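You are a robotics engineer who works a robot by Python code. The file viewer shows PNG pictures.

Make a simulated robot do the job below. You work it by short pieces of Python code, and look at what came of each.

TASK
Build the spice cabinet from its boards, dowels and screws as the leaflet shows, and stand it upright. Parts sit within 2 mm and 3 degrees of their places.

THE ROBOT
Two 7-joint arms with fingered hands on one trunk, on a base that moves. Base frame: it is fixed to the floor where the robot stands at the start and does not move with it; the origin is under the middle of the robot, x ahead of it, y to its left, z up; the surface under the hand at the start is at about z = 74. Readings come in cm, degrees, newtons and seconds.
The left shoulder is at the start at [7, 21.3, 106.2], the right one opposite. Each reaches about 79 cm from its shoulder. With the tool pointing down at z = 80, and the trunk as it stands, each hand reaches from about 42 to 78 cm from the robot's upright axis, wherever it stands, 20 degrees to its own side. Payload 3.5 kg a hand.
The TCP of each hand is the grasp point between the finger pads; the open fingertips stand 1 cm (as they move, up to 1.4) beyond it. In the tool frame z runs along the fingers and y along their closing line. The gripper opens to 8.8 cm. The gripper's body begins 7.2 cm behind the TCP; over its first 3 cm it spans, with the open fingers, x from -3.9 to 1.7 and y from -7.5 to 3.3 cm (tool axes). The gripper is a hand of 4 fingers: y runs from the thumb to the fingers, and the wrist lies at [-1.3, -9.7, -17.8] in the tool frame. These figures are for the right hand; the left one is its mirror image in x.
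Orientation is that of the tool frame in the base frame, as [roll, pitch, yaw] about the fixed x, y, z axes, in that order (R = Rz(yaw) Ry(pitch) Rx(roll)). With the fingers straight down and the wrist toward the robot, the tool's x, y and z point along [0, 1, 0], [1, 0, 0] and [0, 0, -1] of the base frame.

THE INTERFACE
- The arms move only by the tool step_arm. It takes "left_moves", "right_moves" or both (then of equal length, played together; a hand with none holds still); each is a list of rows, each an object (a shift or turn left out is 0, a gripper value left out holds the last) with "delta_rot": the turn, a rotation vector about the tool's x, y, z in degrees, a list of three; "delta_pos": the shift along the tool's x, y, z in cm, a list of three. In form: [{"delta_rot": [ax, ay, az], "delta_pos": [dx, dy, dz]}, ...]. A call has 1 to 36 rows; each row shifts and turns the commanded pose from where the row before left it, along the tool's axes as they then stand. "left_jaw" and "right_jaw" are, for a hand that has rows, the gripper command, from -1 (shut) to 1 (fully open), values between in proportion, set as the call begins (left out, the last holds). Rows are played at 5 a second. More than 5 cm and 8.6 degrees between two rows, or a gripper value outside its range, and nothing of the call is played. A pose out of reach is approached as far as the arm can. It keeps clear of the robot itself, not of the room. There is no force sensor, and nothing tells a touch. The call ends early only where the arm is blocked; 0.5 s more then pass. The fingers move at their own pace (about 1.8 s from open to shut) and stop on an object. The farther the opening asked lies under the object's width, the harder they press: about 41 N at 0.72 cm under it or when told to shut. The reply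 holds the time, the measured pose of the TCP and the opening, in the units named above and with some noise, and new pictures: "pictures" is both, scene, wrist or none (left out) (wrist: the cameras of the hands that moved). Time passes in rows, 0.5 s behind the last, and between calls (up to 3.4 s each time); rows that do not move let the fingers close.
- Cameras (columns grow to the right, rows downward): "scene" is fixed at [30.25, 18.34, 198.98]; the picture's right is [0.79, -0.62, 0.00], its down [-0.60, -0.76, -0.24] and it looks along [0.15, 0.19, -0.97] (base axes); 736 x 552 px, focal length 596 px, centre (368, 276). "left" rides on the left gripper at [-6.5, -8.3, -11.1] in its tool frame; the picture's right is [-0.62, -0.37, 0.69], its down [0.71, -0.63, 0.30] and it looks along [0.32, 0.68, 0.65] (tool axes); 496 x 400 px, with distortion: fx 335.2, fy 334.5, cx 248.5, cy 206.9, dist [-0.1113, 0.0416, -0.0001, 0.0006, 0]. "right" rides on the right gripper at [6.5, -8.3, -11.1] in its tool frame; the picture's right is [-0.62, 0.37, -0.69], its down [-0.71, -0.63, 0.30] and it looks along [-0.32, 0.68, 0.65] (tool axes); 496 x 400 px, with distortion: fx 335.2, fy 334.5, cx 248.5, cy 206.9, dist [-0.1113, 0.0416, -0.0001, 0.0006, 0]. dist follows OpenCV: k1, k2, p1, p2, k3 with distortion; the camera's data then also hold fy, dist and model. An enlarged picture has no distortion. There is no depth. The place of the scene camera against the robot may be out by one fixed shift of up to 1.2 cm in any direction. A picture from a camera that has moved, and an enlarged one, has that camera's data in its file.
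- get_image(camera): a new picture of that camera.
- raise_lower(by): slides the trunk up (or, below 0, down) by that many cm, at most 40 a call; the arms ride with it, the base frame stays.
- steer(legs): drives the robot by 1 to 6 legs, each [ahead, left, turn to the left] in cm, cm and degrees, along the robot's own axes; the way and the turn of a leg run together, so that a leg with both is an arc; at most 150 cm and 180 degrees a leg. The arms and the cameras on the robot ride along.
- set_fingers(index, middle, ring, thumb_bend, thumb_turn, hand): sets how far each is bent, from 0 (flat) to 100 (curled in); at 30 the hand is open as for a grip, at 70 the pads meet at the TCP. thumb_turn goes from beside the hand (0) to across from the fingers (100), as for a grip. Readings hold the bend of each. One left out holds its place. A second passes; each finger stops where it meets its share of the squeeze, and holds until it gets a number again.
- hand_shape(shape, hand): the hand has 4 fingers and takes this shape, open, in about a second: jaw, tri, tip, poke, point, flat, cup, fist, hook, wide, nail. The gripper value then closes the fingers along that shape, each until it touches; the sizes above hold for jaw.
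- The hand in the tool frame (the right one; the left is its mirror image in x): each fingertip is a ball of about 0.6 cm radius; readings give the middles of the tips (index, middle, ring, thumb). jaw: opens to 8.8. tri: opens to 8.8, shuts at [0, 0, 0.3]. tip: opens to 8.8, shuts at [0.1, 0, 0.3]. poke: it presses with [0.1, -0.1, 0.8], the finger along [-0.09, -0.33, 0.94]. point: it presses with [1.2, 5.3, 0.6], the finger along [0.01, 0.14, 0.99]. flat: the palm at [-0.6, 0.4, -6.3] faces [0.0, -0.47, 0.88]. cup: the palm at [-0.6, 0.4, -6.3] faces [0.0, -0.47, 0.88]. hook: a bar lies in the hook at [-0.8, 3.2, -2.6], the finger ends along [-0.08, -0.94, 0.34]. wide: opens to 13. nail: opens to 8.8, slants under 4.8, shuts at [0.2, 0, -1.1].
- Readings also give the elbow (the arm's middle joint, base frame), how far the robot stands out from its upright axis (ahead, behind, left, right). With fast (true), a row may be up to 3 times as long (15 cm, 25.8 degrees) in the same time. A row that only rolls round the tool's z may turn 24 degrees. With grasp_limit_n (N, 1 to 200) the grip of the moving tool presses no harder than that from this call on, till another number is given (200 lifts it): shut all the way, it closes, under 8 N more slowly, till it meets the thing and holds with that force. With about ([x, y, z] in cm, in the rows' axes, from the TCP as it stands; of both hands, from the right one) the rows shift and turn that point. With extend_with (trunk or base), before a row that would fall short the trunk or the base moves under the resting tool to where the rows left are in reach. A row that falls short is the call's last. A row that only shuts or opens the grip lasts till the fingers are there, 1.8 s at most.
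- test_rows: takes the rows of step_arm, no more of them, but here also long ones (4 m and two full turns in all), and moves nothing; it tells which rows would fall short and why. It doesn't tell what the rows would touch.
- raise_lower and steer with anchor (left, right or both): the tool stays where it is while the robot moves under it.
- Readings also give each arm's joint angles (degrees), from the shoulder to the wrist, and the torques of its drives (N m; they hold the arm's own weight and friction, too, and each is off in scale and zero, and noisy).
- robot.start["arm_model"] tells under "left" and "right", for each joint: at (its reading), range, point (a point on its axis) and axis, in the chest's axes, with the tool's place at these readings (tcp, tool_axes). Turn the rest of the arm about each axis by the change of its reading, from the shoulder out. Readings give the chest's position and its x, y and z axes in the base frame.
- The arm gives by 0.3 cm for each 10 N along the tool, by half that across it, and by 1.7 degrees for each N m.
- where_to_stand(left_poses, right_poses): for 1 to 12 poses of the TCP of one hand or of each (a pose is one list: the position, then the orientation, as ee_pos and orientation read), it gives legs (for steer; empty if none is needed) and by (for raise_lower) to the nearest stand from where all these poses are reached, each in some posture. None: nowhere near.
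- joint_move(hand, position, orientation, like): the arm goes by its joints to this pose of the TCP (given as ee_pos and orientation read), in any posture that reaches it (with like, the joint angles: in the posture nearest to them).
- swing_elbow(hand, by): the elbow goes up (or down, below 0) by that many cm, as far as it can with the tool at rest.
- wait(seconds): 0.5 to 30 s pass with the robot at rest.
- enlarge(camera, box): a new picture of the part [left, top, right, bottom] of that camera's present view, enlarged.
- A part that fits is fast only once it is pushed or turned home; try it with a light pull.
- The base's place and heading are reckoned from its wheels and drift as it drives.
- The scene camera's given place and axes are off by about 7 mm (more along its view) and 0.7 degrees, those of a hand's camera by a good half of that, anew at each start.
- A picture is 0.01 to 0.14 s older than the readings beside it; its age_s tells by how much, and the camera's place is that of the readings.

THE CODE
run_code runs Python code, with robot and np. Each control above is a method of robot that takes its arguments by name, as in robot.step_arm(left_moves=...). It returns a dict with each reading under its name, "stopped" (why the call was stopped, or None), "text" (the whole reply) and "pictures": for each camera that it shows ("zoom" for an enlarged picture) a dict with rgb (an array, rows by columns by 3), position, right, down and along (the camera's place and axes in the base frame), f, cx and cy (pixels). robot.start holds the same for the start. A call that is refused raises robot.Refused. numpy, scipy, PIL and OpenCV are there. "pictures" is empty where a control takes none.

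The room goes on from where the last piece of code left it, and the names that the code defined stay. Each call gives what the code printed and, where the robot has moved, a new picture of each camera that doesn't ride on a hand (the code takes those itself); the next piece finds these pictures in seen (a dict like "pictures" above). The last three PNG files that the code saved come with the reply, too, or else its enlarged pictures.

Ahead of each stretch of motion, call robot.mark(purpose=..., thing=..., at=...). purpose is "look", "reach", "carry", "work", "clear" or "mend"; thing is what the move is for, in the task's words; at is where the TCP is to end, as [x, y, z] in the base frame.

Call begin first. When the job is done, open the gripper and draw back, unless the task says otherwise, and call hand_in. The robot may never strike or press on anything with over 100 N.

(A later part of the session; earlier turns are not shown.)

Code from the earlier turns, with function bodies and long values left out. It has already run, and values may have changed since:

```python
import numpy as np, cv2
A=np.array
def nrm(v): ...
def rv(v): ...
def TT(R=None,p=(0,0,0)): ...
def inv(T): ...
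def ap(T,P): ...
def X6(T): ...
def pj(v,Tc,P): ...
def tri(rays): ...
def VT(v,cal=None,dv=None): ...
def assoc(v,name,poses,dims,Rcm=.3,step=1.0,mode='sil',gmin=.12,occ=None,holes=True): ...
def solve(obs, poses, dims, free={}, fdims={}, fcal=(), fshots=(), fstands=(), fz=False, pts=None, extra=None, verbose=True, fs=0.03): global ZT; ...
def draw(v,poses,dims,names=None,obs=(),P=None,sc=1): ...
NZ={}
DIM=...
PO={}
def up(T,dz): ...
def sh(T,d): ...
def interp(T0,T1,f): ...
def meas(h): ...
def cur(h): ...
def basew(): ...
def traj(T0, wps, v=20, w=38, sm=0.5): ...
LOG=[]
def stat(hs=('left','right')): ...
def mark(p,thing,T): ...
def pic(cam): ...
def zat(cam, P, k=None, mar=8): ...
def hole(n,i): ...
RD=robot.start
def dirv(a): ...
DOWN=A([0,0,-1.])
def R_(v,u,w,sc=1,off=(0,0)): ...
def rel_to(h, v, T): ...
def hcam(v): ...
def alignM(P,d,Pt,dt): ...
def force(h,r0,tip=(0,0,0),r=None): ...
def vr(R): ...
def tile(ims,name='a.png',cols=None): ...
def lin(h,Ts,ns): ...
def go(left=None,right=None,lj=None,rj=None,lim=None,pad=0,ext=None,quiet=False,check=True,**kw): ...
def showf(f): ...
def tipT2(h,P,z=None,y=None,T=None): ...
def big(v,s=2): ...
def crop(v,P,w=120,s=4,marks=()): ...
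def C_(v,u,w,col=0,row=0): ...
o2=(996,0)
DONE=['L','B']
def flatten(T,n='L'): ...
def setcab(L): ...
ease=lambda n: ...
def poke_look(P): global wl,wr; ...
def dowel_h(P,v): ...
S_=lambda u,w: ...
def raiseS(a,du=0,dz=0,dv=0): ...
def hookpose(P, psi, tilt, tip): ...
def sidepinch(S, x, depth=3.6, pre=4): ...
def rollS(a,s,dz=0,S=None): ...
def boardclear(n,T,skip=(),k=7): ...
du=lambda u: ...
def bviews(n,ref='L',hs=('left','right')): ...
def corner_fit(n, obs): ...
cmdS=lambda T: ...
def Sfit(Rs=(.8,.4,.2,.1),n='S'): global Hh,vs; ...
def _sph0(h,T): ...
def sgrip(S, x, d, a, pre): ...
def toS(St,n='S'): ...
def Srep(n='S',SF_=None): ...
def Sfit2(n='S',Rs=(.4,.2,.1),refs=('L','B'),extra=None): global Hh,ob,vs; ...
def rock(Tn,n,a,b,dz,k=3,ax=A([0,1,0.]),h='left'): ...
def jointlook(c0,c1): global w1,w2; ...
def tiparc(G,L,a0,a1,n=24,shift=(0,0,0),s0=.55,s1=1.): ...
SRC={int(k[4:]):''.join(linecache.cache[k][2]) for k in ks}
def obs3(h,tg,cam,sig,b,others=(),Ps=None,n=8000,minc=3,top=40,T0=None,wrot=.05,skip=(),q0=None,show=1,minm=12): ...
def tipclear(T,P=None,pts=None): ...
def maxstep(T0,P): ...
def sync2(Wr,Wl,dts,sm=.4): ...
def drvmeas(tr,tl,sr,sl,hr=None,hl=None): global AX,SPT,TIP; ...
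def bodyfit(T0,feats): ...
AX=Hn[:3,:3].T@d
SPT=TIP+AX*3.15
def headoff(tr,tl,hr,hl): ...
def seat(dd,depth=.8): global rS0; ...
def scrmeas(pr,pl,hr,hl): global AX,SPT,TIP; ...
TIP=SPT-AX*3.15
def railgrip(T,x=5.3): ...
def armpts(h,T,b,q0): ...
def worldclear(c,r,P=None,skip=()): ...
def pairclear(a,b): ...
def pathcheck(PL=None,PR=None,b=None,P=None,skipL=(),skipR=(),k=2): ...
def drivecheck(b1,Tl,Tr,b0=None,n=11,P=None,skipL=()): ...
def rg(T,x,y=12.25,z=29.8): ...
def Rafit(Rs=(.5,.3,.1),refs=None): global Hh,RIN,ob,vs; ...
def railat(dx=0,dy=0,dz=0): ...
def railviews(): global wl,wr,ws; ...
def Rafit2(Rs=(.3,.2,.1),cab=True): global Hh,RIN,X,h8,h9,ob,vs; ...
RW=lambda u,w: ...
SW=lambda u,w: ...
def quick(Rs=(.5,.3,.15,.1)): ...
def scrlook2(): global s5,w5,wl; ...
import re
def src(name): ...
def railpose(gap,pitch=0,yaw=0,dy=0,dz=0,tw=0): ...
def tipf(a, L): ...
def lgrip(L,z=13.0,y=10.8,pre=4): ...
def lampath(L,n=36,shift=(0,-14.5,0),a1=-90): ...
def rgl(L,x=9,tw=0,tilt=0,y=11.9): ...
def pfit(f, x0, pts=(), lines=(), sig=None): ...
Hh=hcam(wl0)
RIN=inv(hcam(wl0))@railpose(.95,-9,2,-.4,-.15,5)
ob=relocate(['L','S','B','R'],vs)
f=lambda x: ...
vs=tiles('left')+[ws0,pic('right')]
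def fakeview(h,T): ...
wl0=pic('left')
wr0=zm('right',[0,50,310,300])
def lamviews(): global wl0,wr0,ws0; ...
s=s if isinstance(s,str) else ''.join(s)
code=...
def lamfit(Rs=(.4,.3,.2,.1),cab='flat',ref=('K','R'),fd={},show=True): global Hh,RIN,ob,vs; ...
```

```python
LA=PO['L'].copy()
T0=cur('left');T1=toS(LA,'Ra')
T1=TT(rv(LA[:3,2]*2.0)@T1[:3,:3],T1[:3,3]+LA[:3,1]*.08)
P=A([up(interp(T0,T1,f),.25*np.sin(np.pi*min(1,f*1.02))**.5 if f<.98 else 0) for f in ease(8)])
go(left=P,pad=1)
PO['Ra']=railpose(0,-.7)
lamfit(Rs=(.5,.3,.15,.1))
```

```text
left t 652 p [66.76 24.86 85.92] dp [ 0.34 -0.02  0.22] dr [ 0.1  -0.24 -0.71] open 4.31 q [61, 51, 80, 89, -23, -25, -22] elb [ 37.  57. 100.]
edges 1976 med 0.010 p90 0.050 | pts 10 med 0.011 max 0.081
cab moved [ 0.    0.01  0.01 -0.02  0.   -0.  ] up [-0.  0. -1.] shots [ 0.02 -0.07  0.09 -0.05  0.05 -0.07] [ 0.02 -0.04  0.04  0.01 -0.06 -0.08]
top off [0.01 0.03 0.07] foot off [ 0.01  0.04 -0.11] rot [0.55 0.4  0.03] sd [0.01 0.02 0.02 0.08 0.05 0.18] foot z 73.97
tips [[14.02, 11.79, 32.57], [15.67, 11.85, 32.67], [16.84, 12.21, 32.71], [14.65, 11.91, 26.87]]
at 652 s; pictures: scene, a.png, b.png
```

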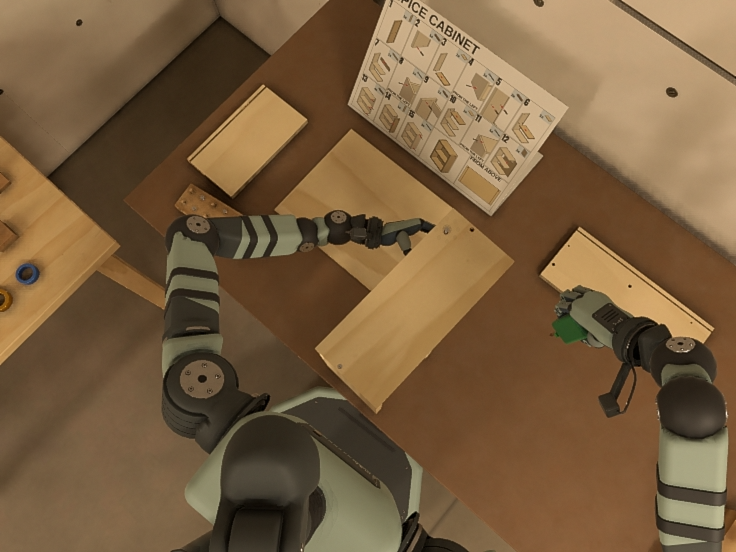

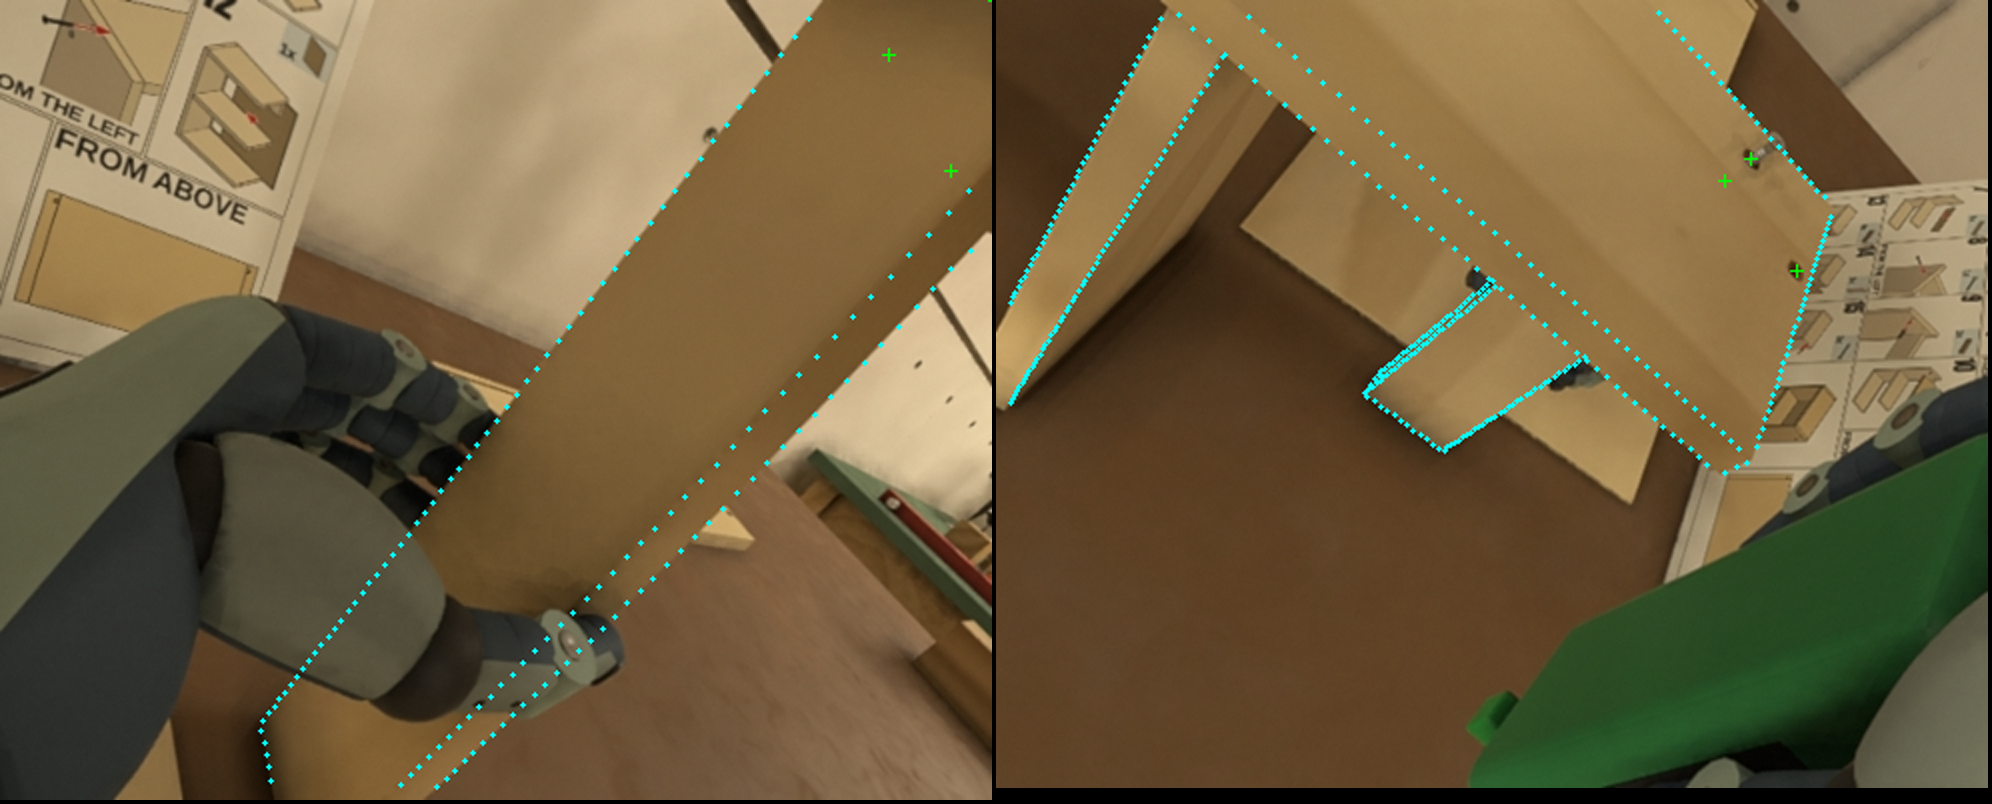

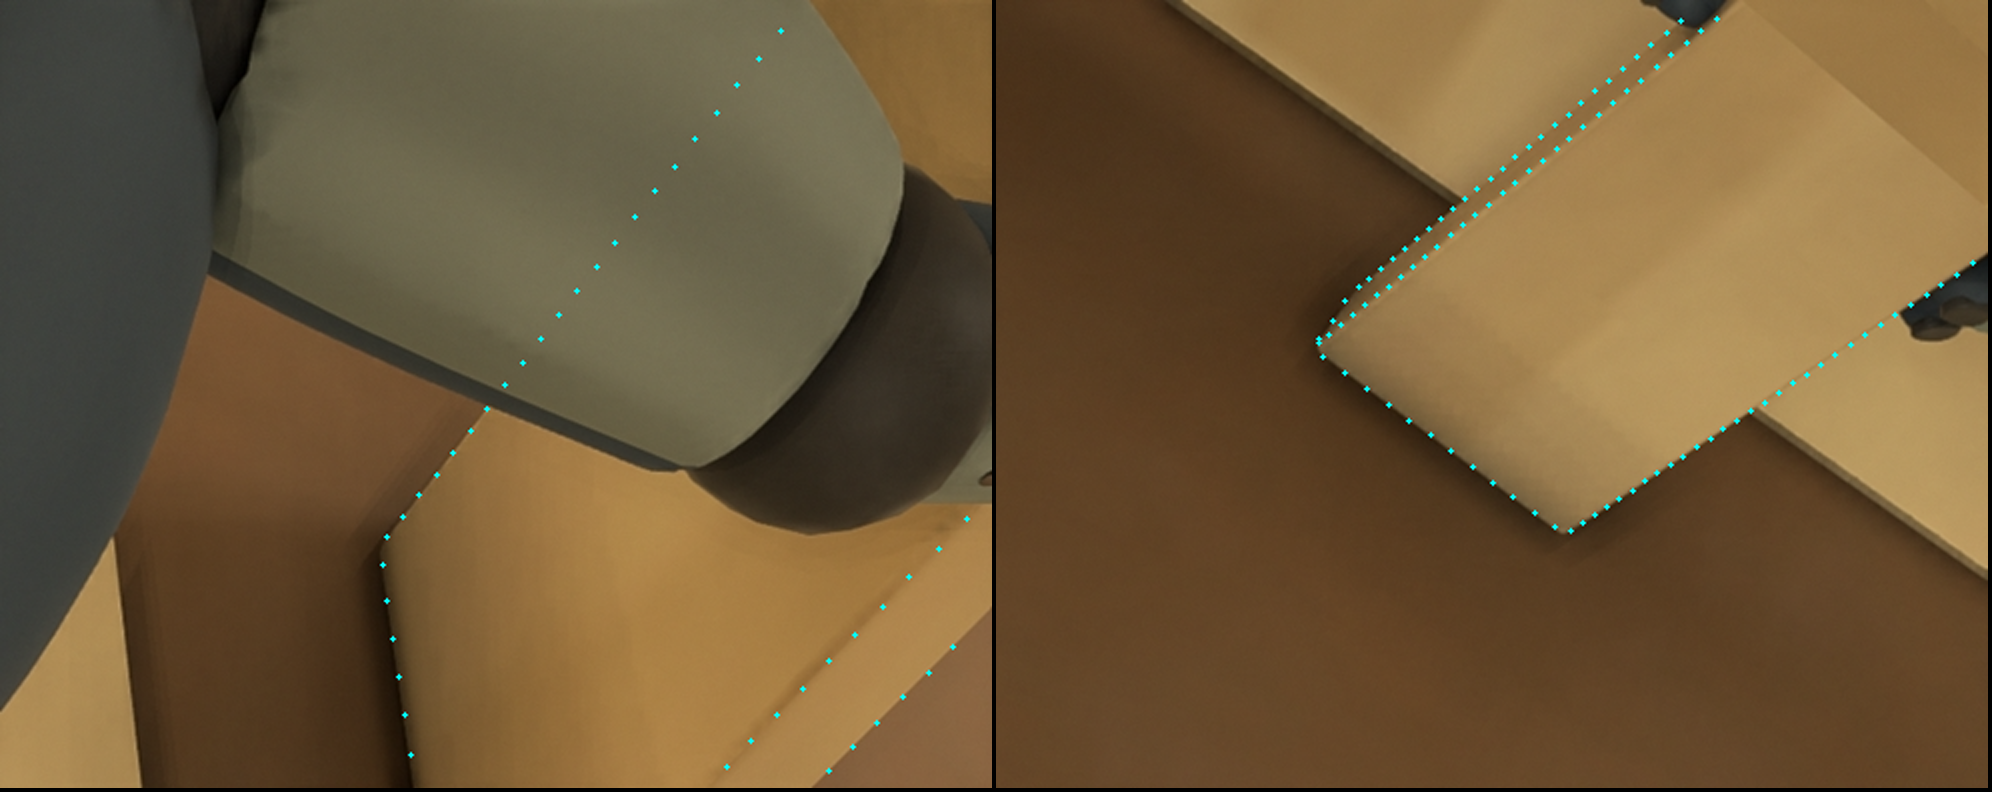

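```python
h9=hole('L',9);hd=ap(PO['L'],[-1.5,11.95,29.8])
wr=zat('right',hd,k=6);s5=zat('scene',hd,k=6);tp=ap(hcam(wr),TIP);wt=zat('right',tp,k=6);st=zat('scene',tp,k=6)
tile([big(draw(wr,PO,DIM,[],P=[hd])),crop(s5,hd,w=120,s=4,marks=[hd])],'a.png')
tile([big(draw(wt,PO,DIM,[],P=[tp])),crop(st,tp,w=120,s=4,marks=[tp])],'b.png')
print(src('R_'));print(src('RS'));print(src('C_'));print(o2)
```

```text
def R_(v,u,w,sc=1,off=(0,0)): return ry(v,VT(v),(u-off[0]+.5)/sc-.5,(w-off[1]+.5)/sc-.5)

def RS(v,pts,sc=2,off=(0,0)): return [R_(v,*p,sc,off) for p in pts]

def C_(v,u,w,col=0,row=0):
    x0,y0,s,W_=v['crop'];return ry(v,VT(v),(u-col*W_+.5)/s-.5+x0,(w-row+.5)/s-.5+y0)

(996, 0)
at 652 s; pictures: a.png, b.png
```

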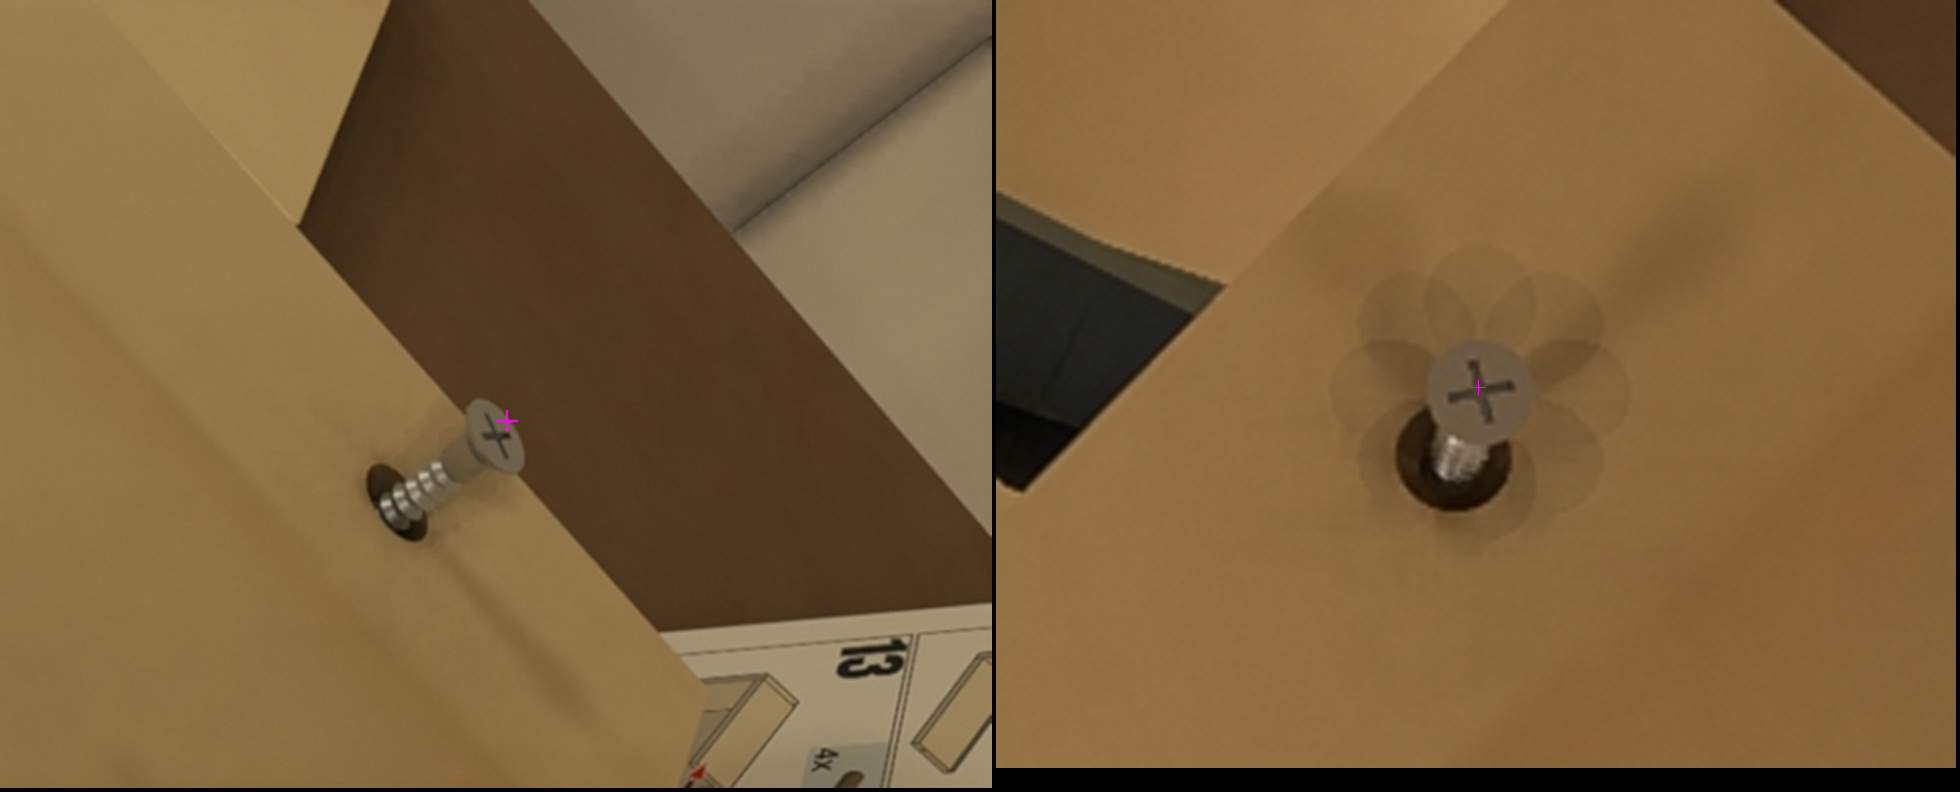

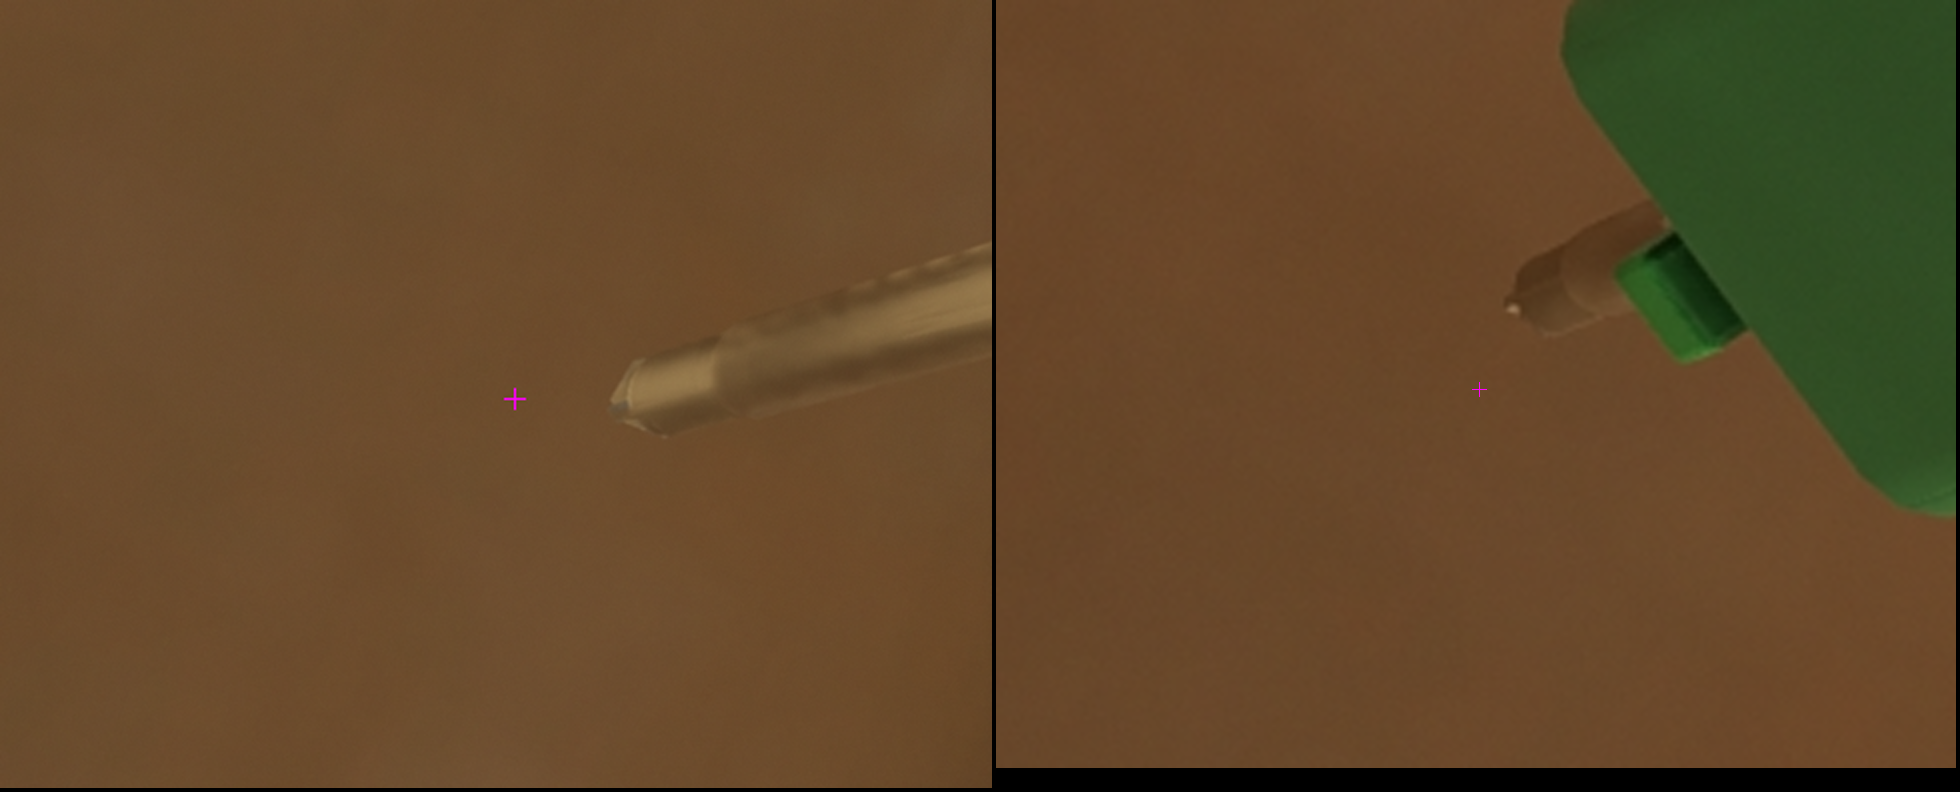

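```python
def CC(v,u,w,x=996): return C_(v,u-x,w)
Hd,e=tri([R_(wr,496,436,2),CC(s5,1482,392)]);print('head',Hd.round(2),e,ap(inv(PO['L']),Hd).round(2))
Pt,e=tri([R_(wt,617,409,2),CC(st,1514,308)]);H=hcam(wt);tn=ap(inv(H),Pt);print('tip',tn.round(2),e,'old',TIP.round(2))
def upd_tip(tn):
    global TIP,AX,SPT
    M=alignM(np.zeros(3),nrm(TIP-[-.5,0,0]),np.zeros(3),nrm(tn-A([-.5,0,0])));AX=M[:3,:3]@AX;TIP=A(tn);SPT=TIP+AX*3.15;print('AX',AX.round(3))
upd_tip(tn)
mp=lambda v,s,sc=2,off=(0,0):nrm(nrm(np.cross(R_(v,*s[0],sc,off)[1],R_(v,*s[1],sc,off)[1]))+nrm(np.cross(R_(v,*s[2],sc,off)[1],R_(v,*s[3],sc,off)[1])))
n_=H[:3,:3].T@mp(wt,[(735,325),(990,241),(745,418),(990,356)]);print(n_@AX)
b=basew()
for ps in (70,85,100):
    Tq=tipT2('right',Hd+[0,0,.8],DOWN,dirv(ps));a=armpts('right',Tq,b,RD['right_joint angles']);print(ps,a[2].round(),a[3].round())
    c0=VT(s5)[:3,3];d_=nrm(Hd-c0);print('  sight',(np.linalg.norm(np.cross(a[0]-c0,d_),axis=1)-a[1]).round(1))
```

```text
head [ 66.63  24.58 101.8 ] [0.001598459301701936, 0.0015984593017042508] [-1.32 11.93 29.86]
tip [-1.32 -0.41 16.57] [0.031245430158850663, 0.031245430158885874] old [-0.74 -0.74 16.65]
AX [-0.015 -0.008  1.   ]
-0.021027595452035693
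70 21.0 [139.  -2.  64.  53.  43. -57. -66.]
  sight [19.3 14.   9.3  5.4 30.2 24.7  4.1 -1.5  4.6  4.4  6.5  8.   2.4  3.2
  4.7  3.6  2.5  1.9  2.5  1.4  0.5  0.5 -0.1  1.3  0.9  2. ]
85 20.0 [138.  -3.  55.  50.  20. -70. -63.]
  sight [19.1 13.8  9.5  6.5 30.1 24.6  6.4  1.3  5.1  5.8  6.2  7.4  3.6  3.9
  4.6  3.5  2.5  1.8  2.4  1.4  0.4  0.5 -0.1  1.3  0.9  2. ]
100 18.0 [132.  -5.  50.  38.  -7. -84. -54.]
  sight [17.7 12.7  9.   7.4 29.4 23.5  8.5  4.   5.7  7.2  5.8  6.6  4.7  4.8
  4.5  3.4  2.4  1.7  2.3  1.2  0.3  0.5 -0.1  1.3  0.9  2. ]
at 652 s; pictures: none, as the robot has not moved
```

```python
AX=nrm(AX-n_*(n_@AX)*.7);SPT=TIP+AX*3.15
Tq=rel_to('right',wt,tipT2('right',Hd+[0,0,.8],DOWN,dirv(85)))
T0=cur('right');W=[sh(up(interp(T0,Tq,.15),9.5),[0,0,0]),(up(Tq,2.8),18),(Tq,6)]
PR=A(traj(T0,W));pathcheck(None,PR);print([round(tipclear(T),1) for T in PR])
mark('reach','screw in the rail',up(Tq,-.8))
go(right=PR)
def look2(P,w=120):
    global wr,s5
    wr=zat('right',P,k=6);s5=zat('scene',P,k=6)
    tile([big(wr),crop(s5,P,w=w,s=480//w)],'a.png')
look2(Hd)
```

```text
margin L [55, 52, 50, 49, 48, 48, 48, 48]
margin R [27, 25, 25, 28, 26, 21, 21, 21]
world L [0, 0, 0, 0, 0, 0, 0, 0]
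world R [11, 10, 7, 1, 1, 0, 0, 0]
pair [25, 25, 24, 19, 16, 14, 12, 12]
[np.float64(10.3), np.float64(10.3), np.float64(10.9), np.float64(9.2), np.float64(6.8), np.float64(3.6), np.float64(0.9), np.float64(1.0), np.float64(1.2), np.float64(1.1), np.float64(0.5), np.float64(0.0), np.float64(0.0), np.float64(0.0)]
right t 656 p [ 65.88  24.98 118.99] dp [0.35 0.34 0.07] dr [0.13 0.19 0.67] open 2.54 q [135, -10, 62, 33, 53, -74, -92] elb [ 44.   1. 129.]
at 656 s; pictures: scene, a.png
```

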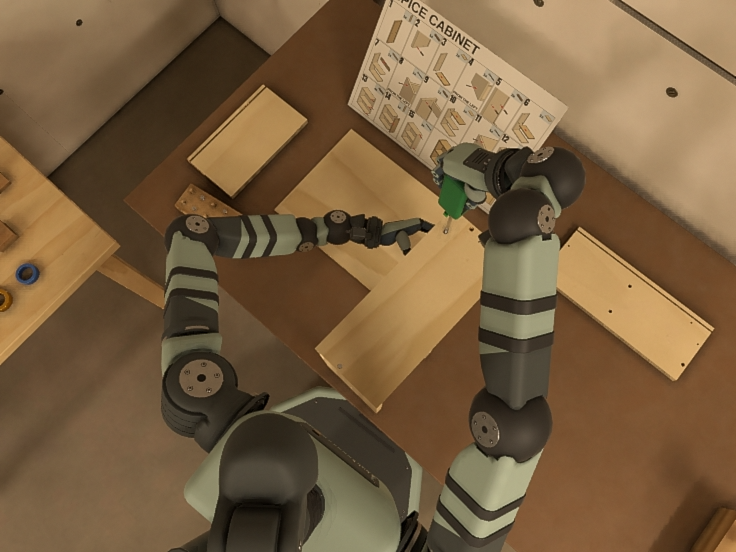

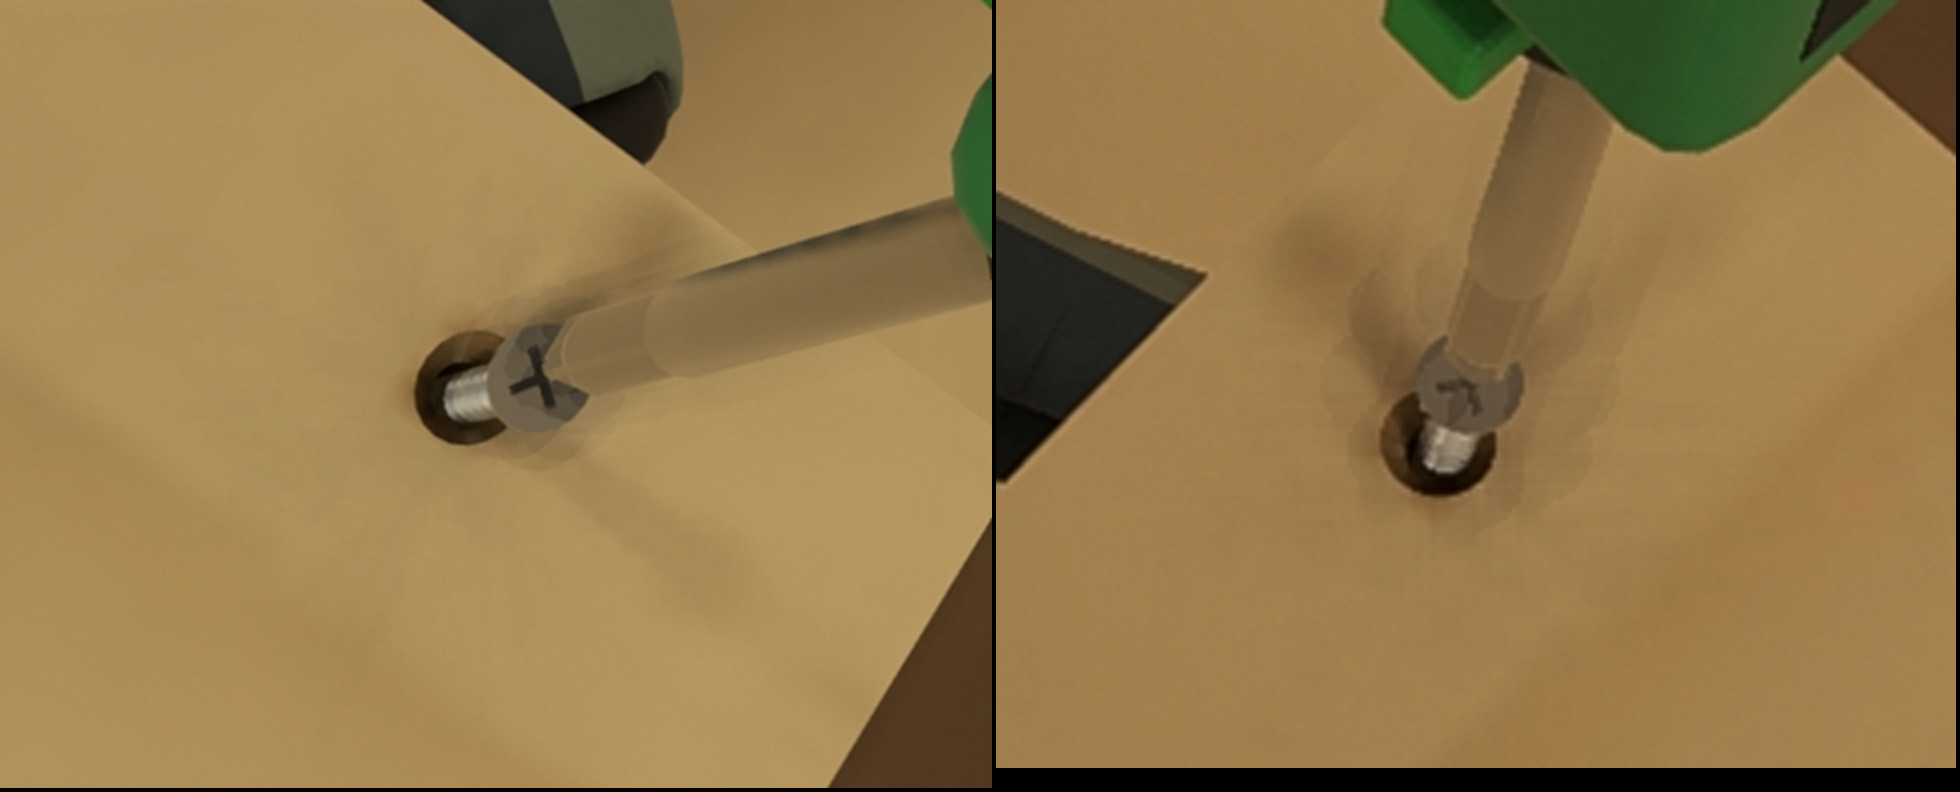

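```python
Hd,e=tri([R_(wr,538,378,2),CC(s5,1470,385)]);Pt,e2=tri([R_(wr,556,364,2),CC(s5,1478,366)]);print(Hd.round(2),Pt.round(2),(Hd-Pt).round(2),e,e2,ap(inv(hcam(wr)),Pt).round(2))
print(RD['chest position'],LOG[-2]['chest position']);stat('left')
lamfit(Rs=(.2,.1),show=True)
```

```text
[ 66.94  24.76 100.75] [ 66.79  24.69 101.59] [ 0.15  0.07 -0.83] [0.033512733663647605, 0.03351273366365759] [0.04841782212622329, 0.048417822126225044] [-1.54 -0.1  17.35]
[12.05, 15.73, 110.09] [12.09, 15.54, 110.16]
left t 656 p [66.72 25.14 85.89] dp [0.31 0.26 0.19] dr [-0.   -0.23 -0.71] open 4.26 q [61, 51, 80, 89, -22, -25, -22] elb [ 37.  57. 100.]
edges 987 med 0.012 p90 0.055 | pts 4 med 0.009 max 0.069
cab moved [ 0.    0.01  0.05 -0.19  0.   -0.  ] up [-0.  0. -1.] shots [-0.08  0.01  0.07 -0.13 -0.01  0.02] [-0.01 -0.01  0.03  0.15  0.02 -0.02]
top off [0.01 0.01 0.04] foot off [ 0.01  0.08 -0.11] rot [1.04 0.35 0.16] sd [0.03 0.03 0.03 0.12 0.09 0.32] foot z 73.98
tips [[14.08, 11.76, 32.72], [15.72, 11.85, 32.63], [16.94, 12.2, 32.7], [14.73, 11.89, 27.02]]
at 656 s; pictures: a.png, b.png
```

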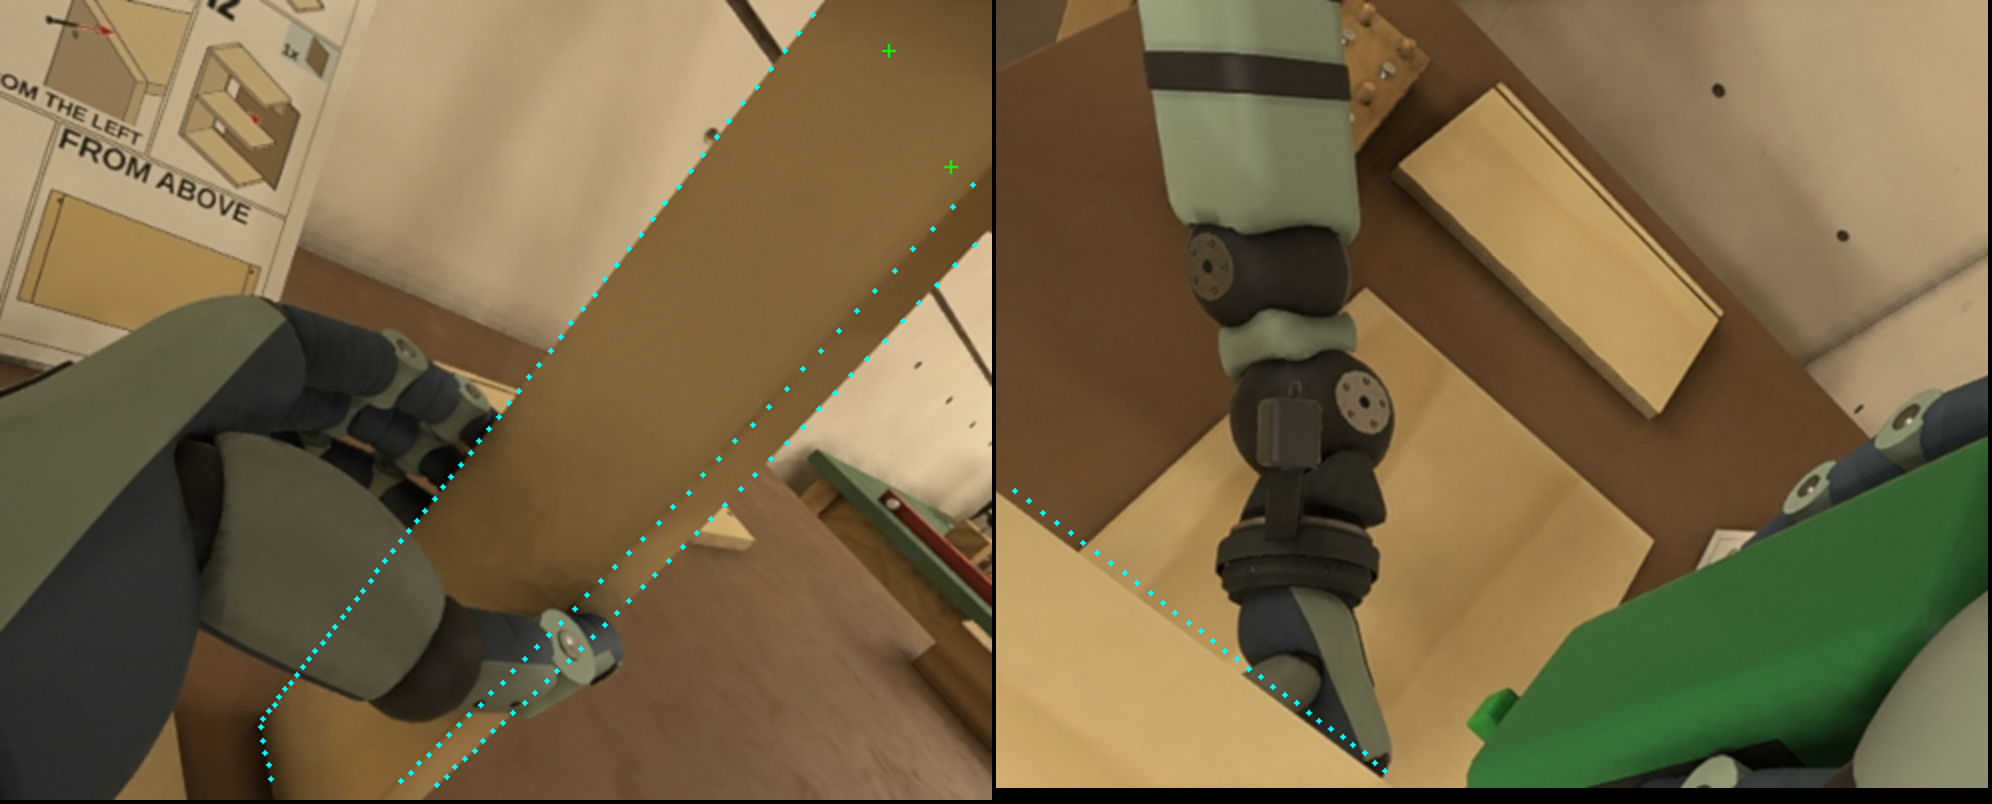

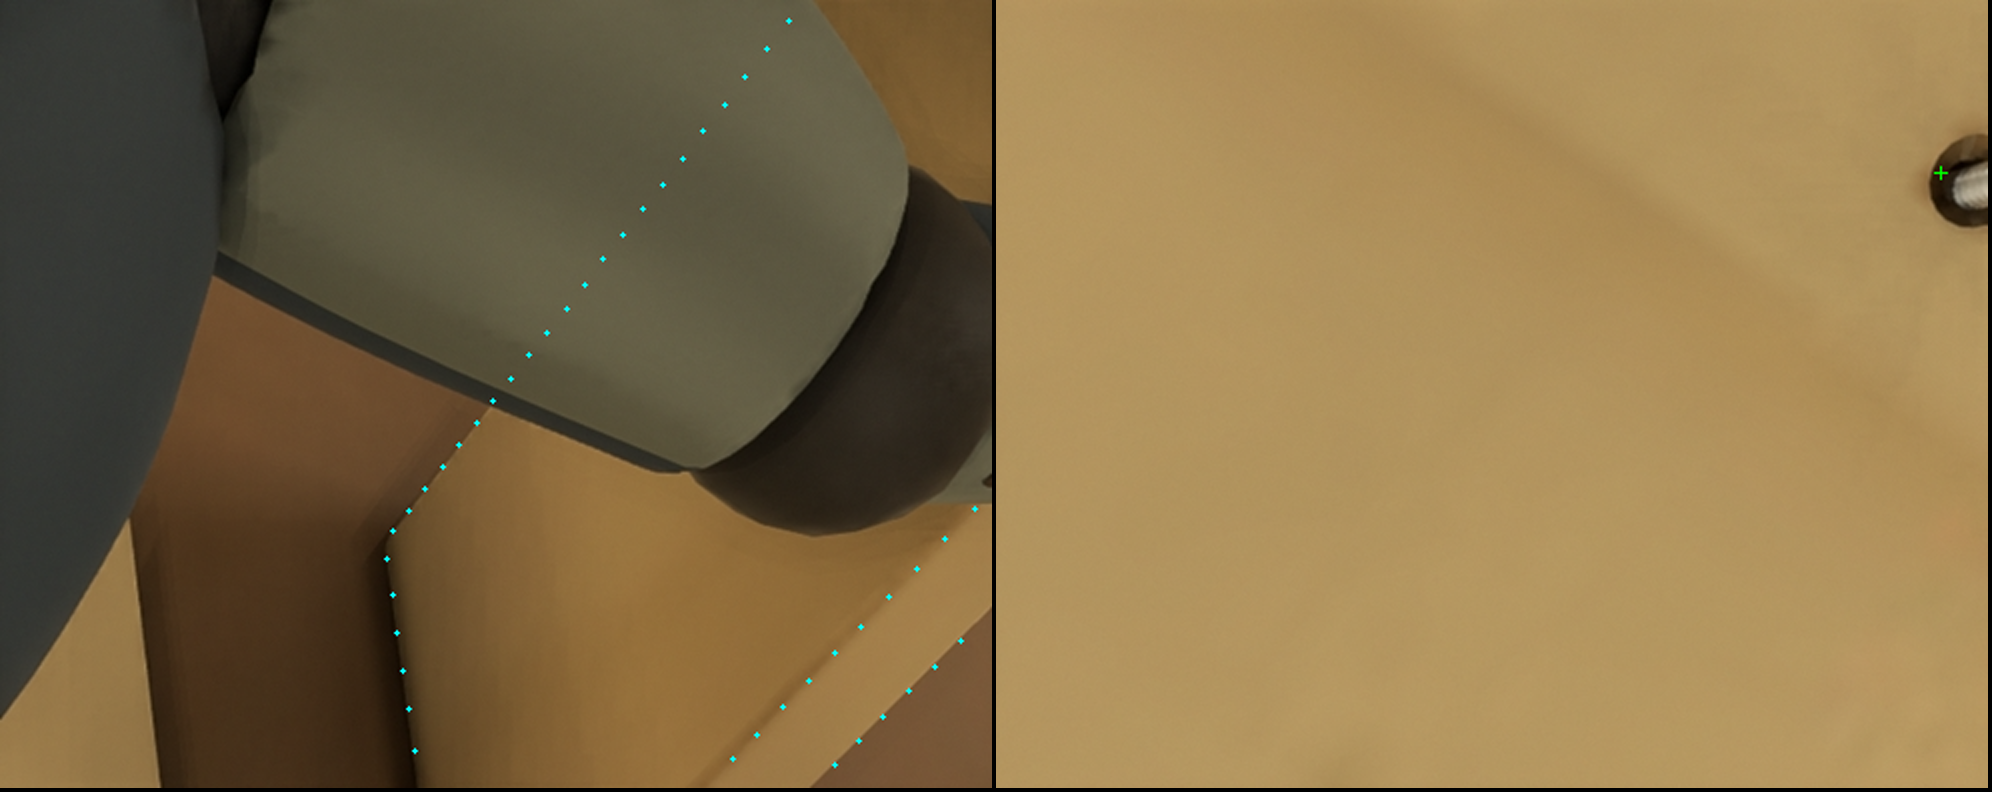

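```python
print(src('onplane'))
def onz(r,z): return r[0]+r[1]*(z-r[0][2])/r[1][2]
zt=ap(hcam(wr),TIP)[2];print(zt,ap(meas('right'),TIP))
for g in (.5,.62,.8):
    print(g,(onz(R_(wr,538,378,2),zt-g)-onz(R_(wr,556,364,2),zt)).round(2),(onz(CC(s5,1470,385),101.8)-onz(CC(s5,1478,366),101.8+g)).round(2))
q=pj(wr,VT(wr),ap(hcam(wr),TIP))[0]*2+.5;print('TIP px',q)
```

```text
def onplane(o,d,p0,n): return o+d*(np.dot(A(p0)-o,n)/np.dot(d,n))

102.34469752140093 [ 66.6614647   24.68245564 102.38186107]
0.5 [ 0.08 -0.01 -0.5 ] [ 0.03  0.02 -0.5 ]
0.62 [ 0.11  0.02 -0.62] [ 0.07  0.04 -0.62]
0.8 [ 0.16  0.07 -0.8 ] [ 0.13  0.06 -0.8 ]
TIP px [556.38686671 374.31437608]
at 656 s; pictures: none, as the robot has not moved
```

```python
mark('work','screw into the rail',up(cur('right'),-2))
Tm0=meas('right').copy();Tc0=cur('right').copy();rL0=RD
seat(A([.07,.04,-.58]),.65);rR0=rS0
def drvlook(P=None):
    print('t',RD['time_s'],'F right',force('right',rR0,TIP),'left',force('left',rL0),'down %.2f cmd %.2f'%(Tm0[2,3]-meas('right')[2,3],Tc0[2,3]-cur('right')[2,3]),RD['left_fingertips'])
    global wr,s5
    P=hole('L',9)+[0,0,.6] if P is None else P
    wr=zat('right',P,k=6);s5=zat('scene',P,k=6)
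    tile([big(wr),crop(s5,P,w=120,s=4)],'a.png')
drvlook()
```

```text
right t 658 p [ 65.92  25.09 118.04] dp [0.34 0.42 0.35] dr [ 0.12 -0.    0.57] open 2.54 q [134, -8, 65, 36, 56, -70, -94] elb [ 44.   1. 129.]
[ 0.   0.5 -5. ]
t 657.6 F right [ 0.   0.5 -5. ] left [0.6 0.3 0.9] down 0.95 cmd 1.23 [[-0.64, 2.86, 0.32], [1.0, 2.76, 0.32], [2.23, 2.81, 0.04], [-0.05, -2.84, 0.27]]
at 658 s; pictures: scene, a.png
```

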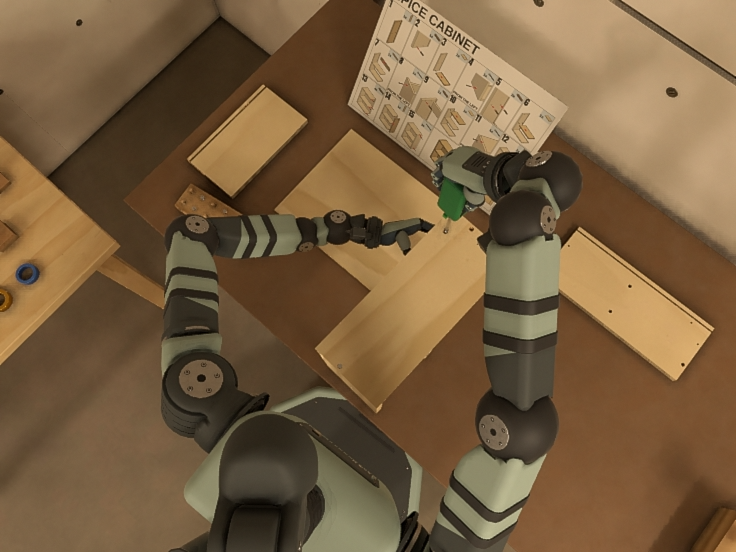

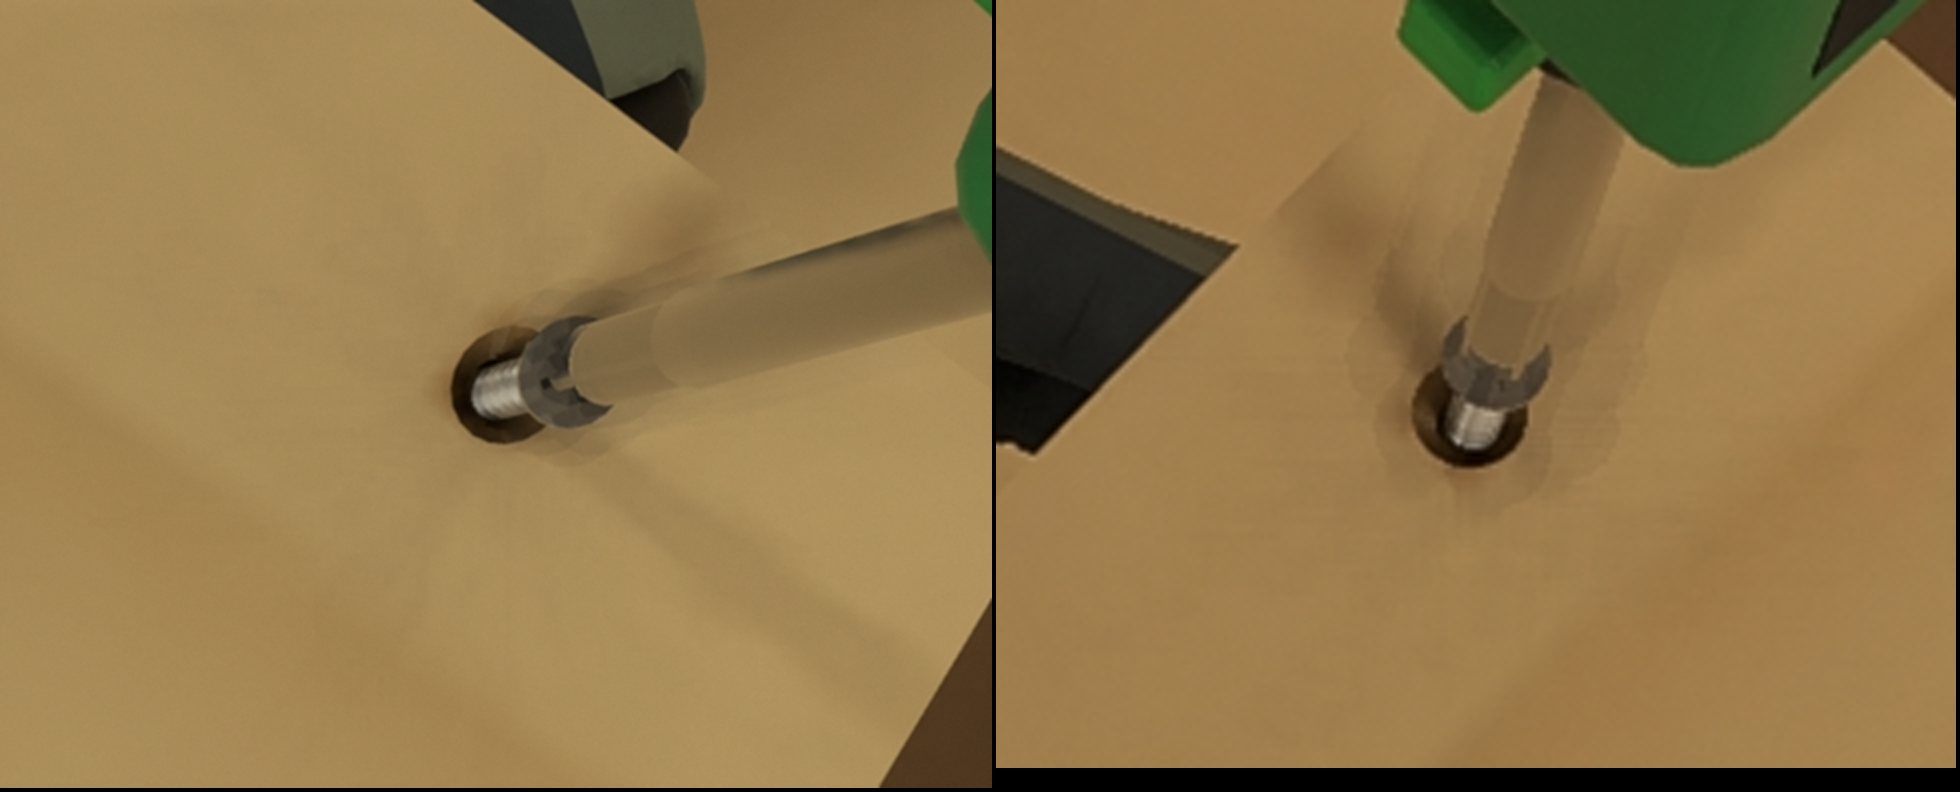

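```python
go(right=lin('right',[up(cur('right'),-1.05)],[8]),pad=3,quiet=True)
drvlook();tile([big(draw(pic('left'),PO,DIM,['Ra']))],'b.png')
```

```text
t 659.9 F right [  1.4  -2.1 -19.8] left [-1.5  0.2  1.5] down 1.30 cmd 2.28 [[-0.64, 2.86, 0.32], [1.0, 2.76, 0.32], [2.29, 2.85, 0.0], [-0.05, -2.84, 0.27]]
at 662 s; pictures: scene, a.png, b.png
```

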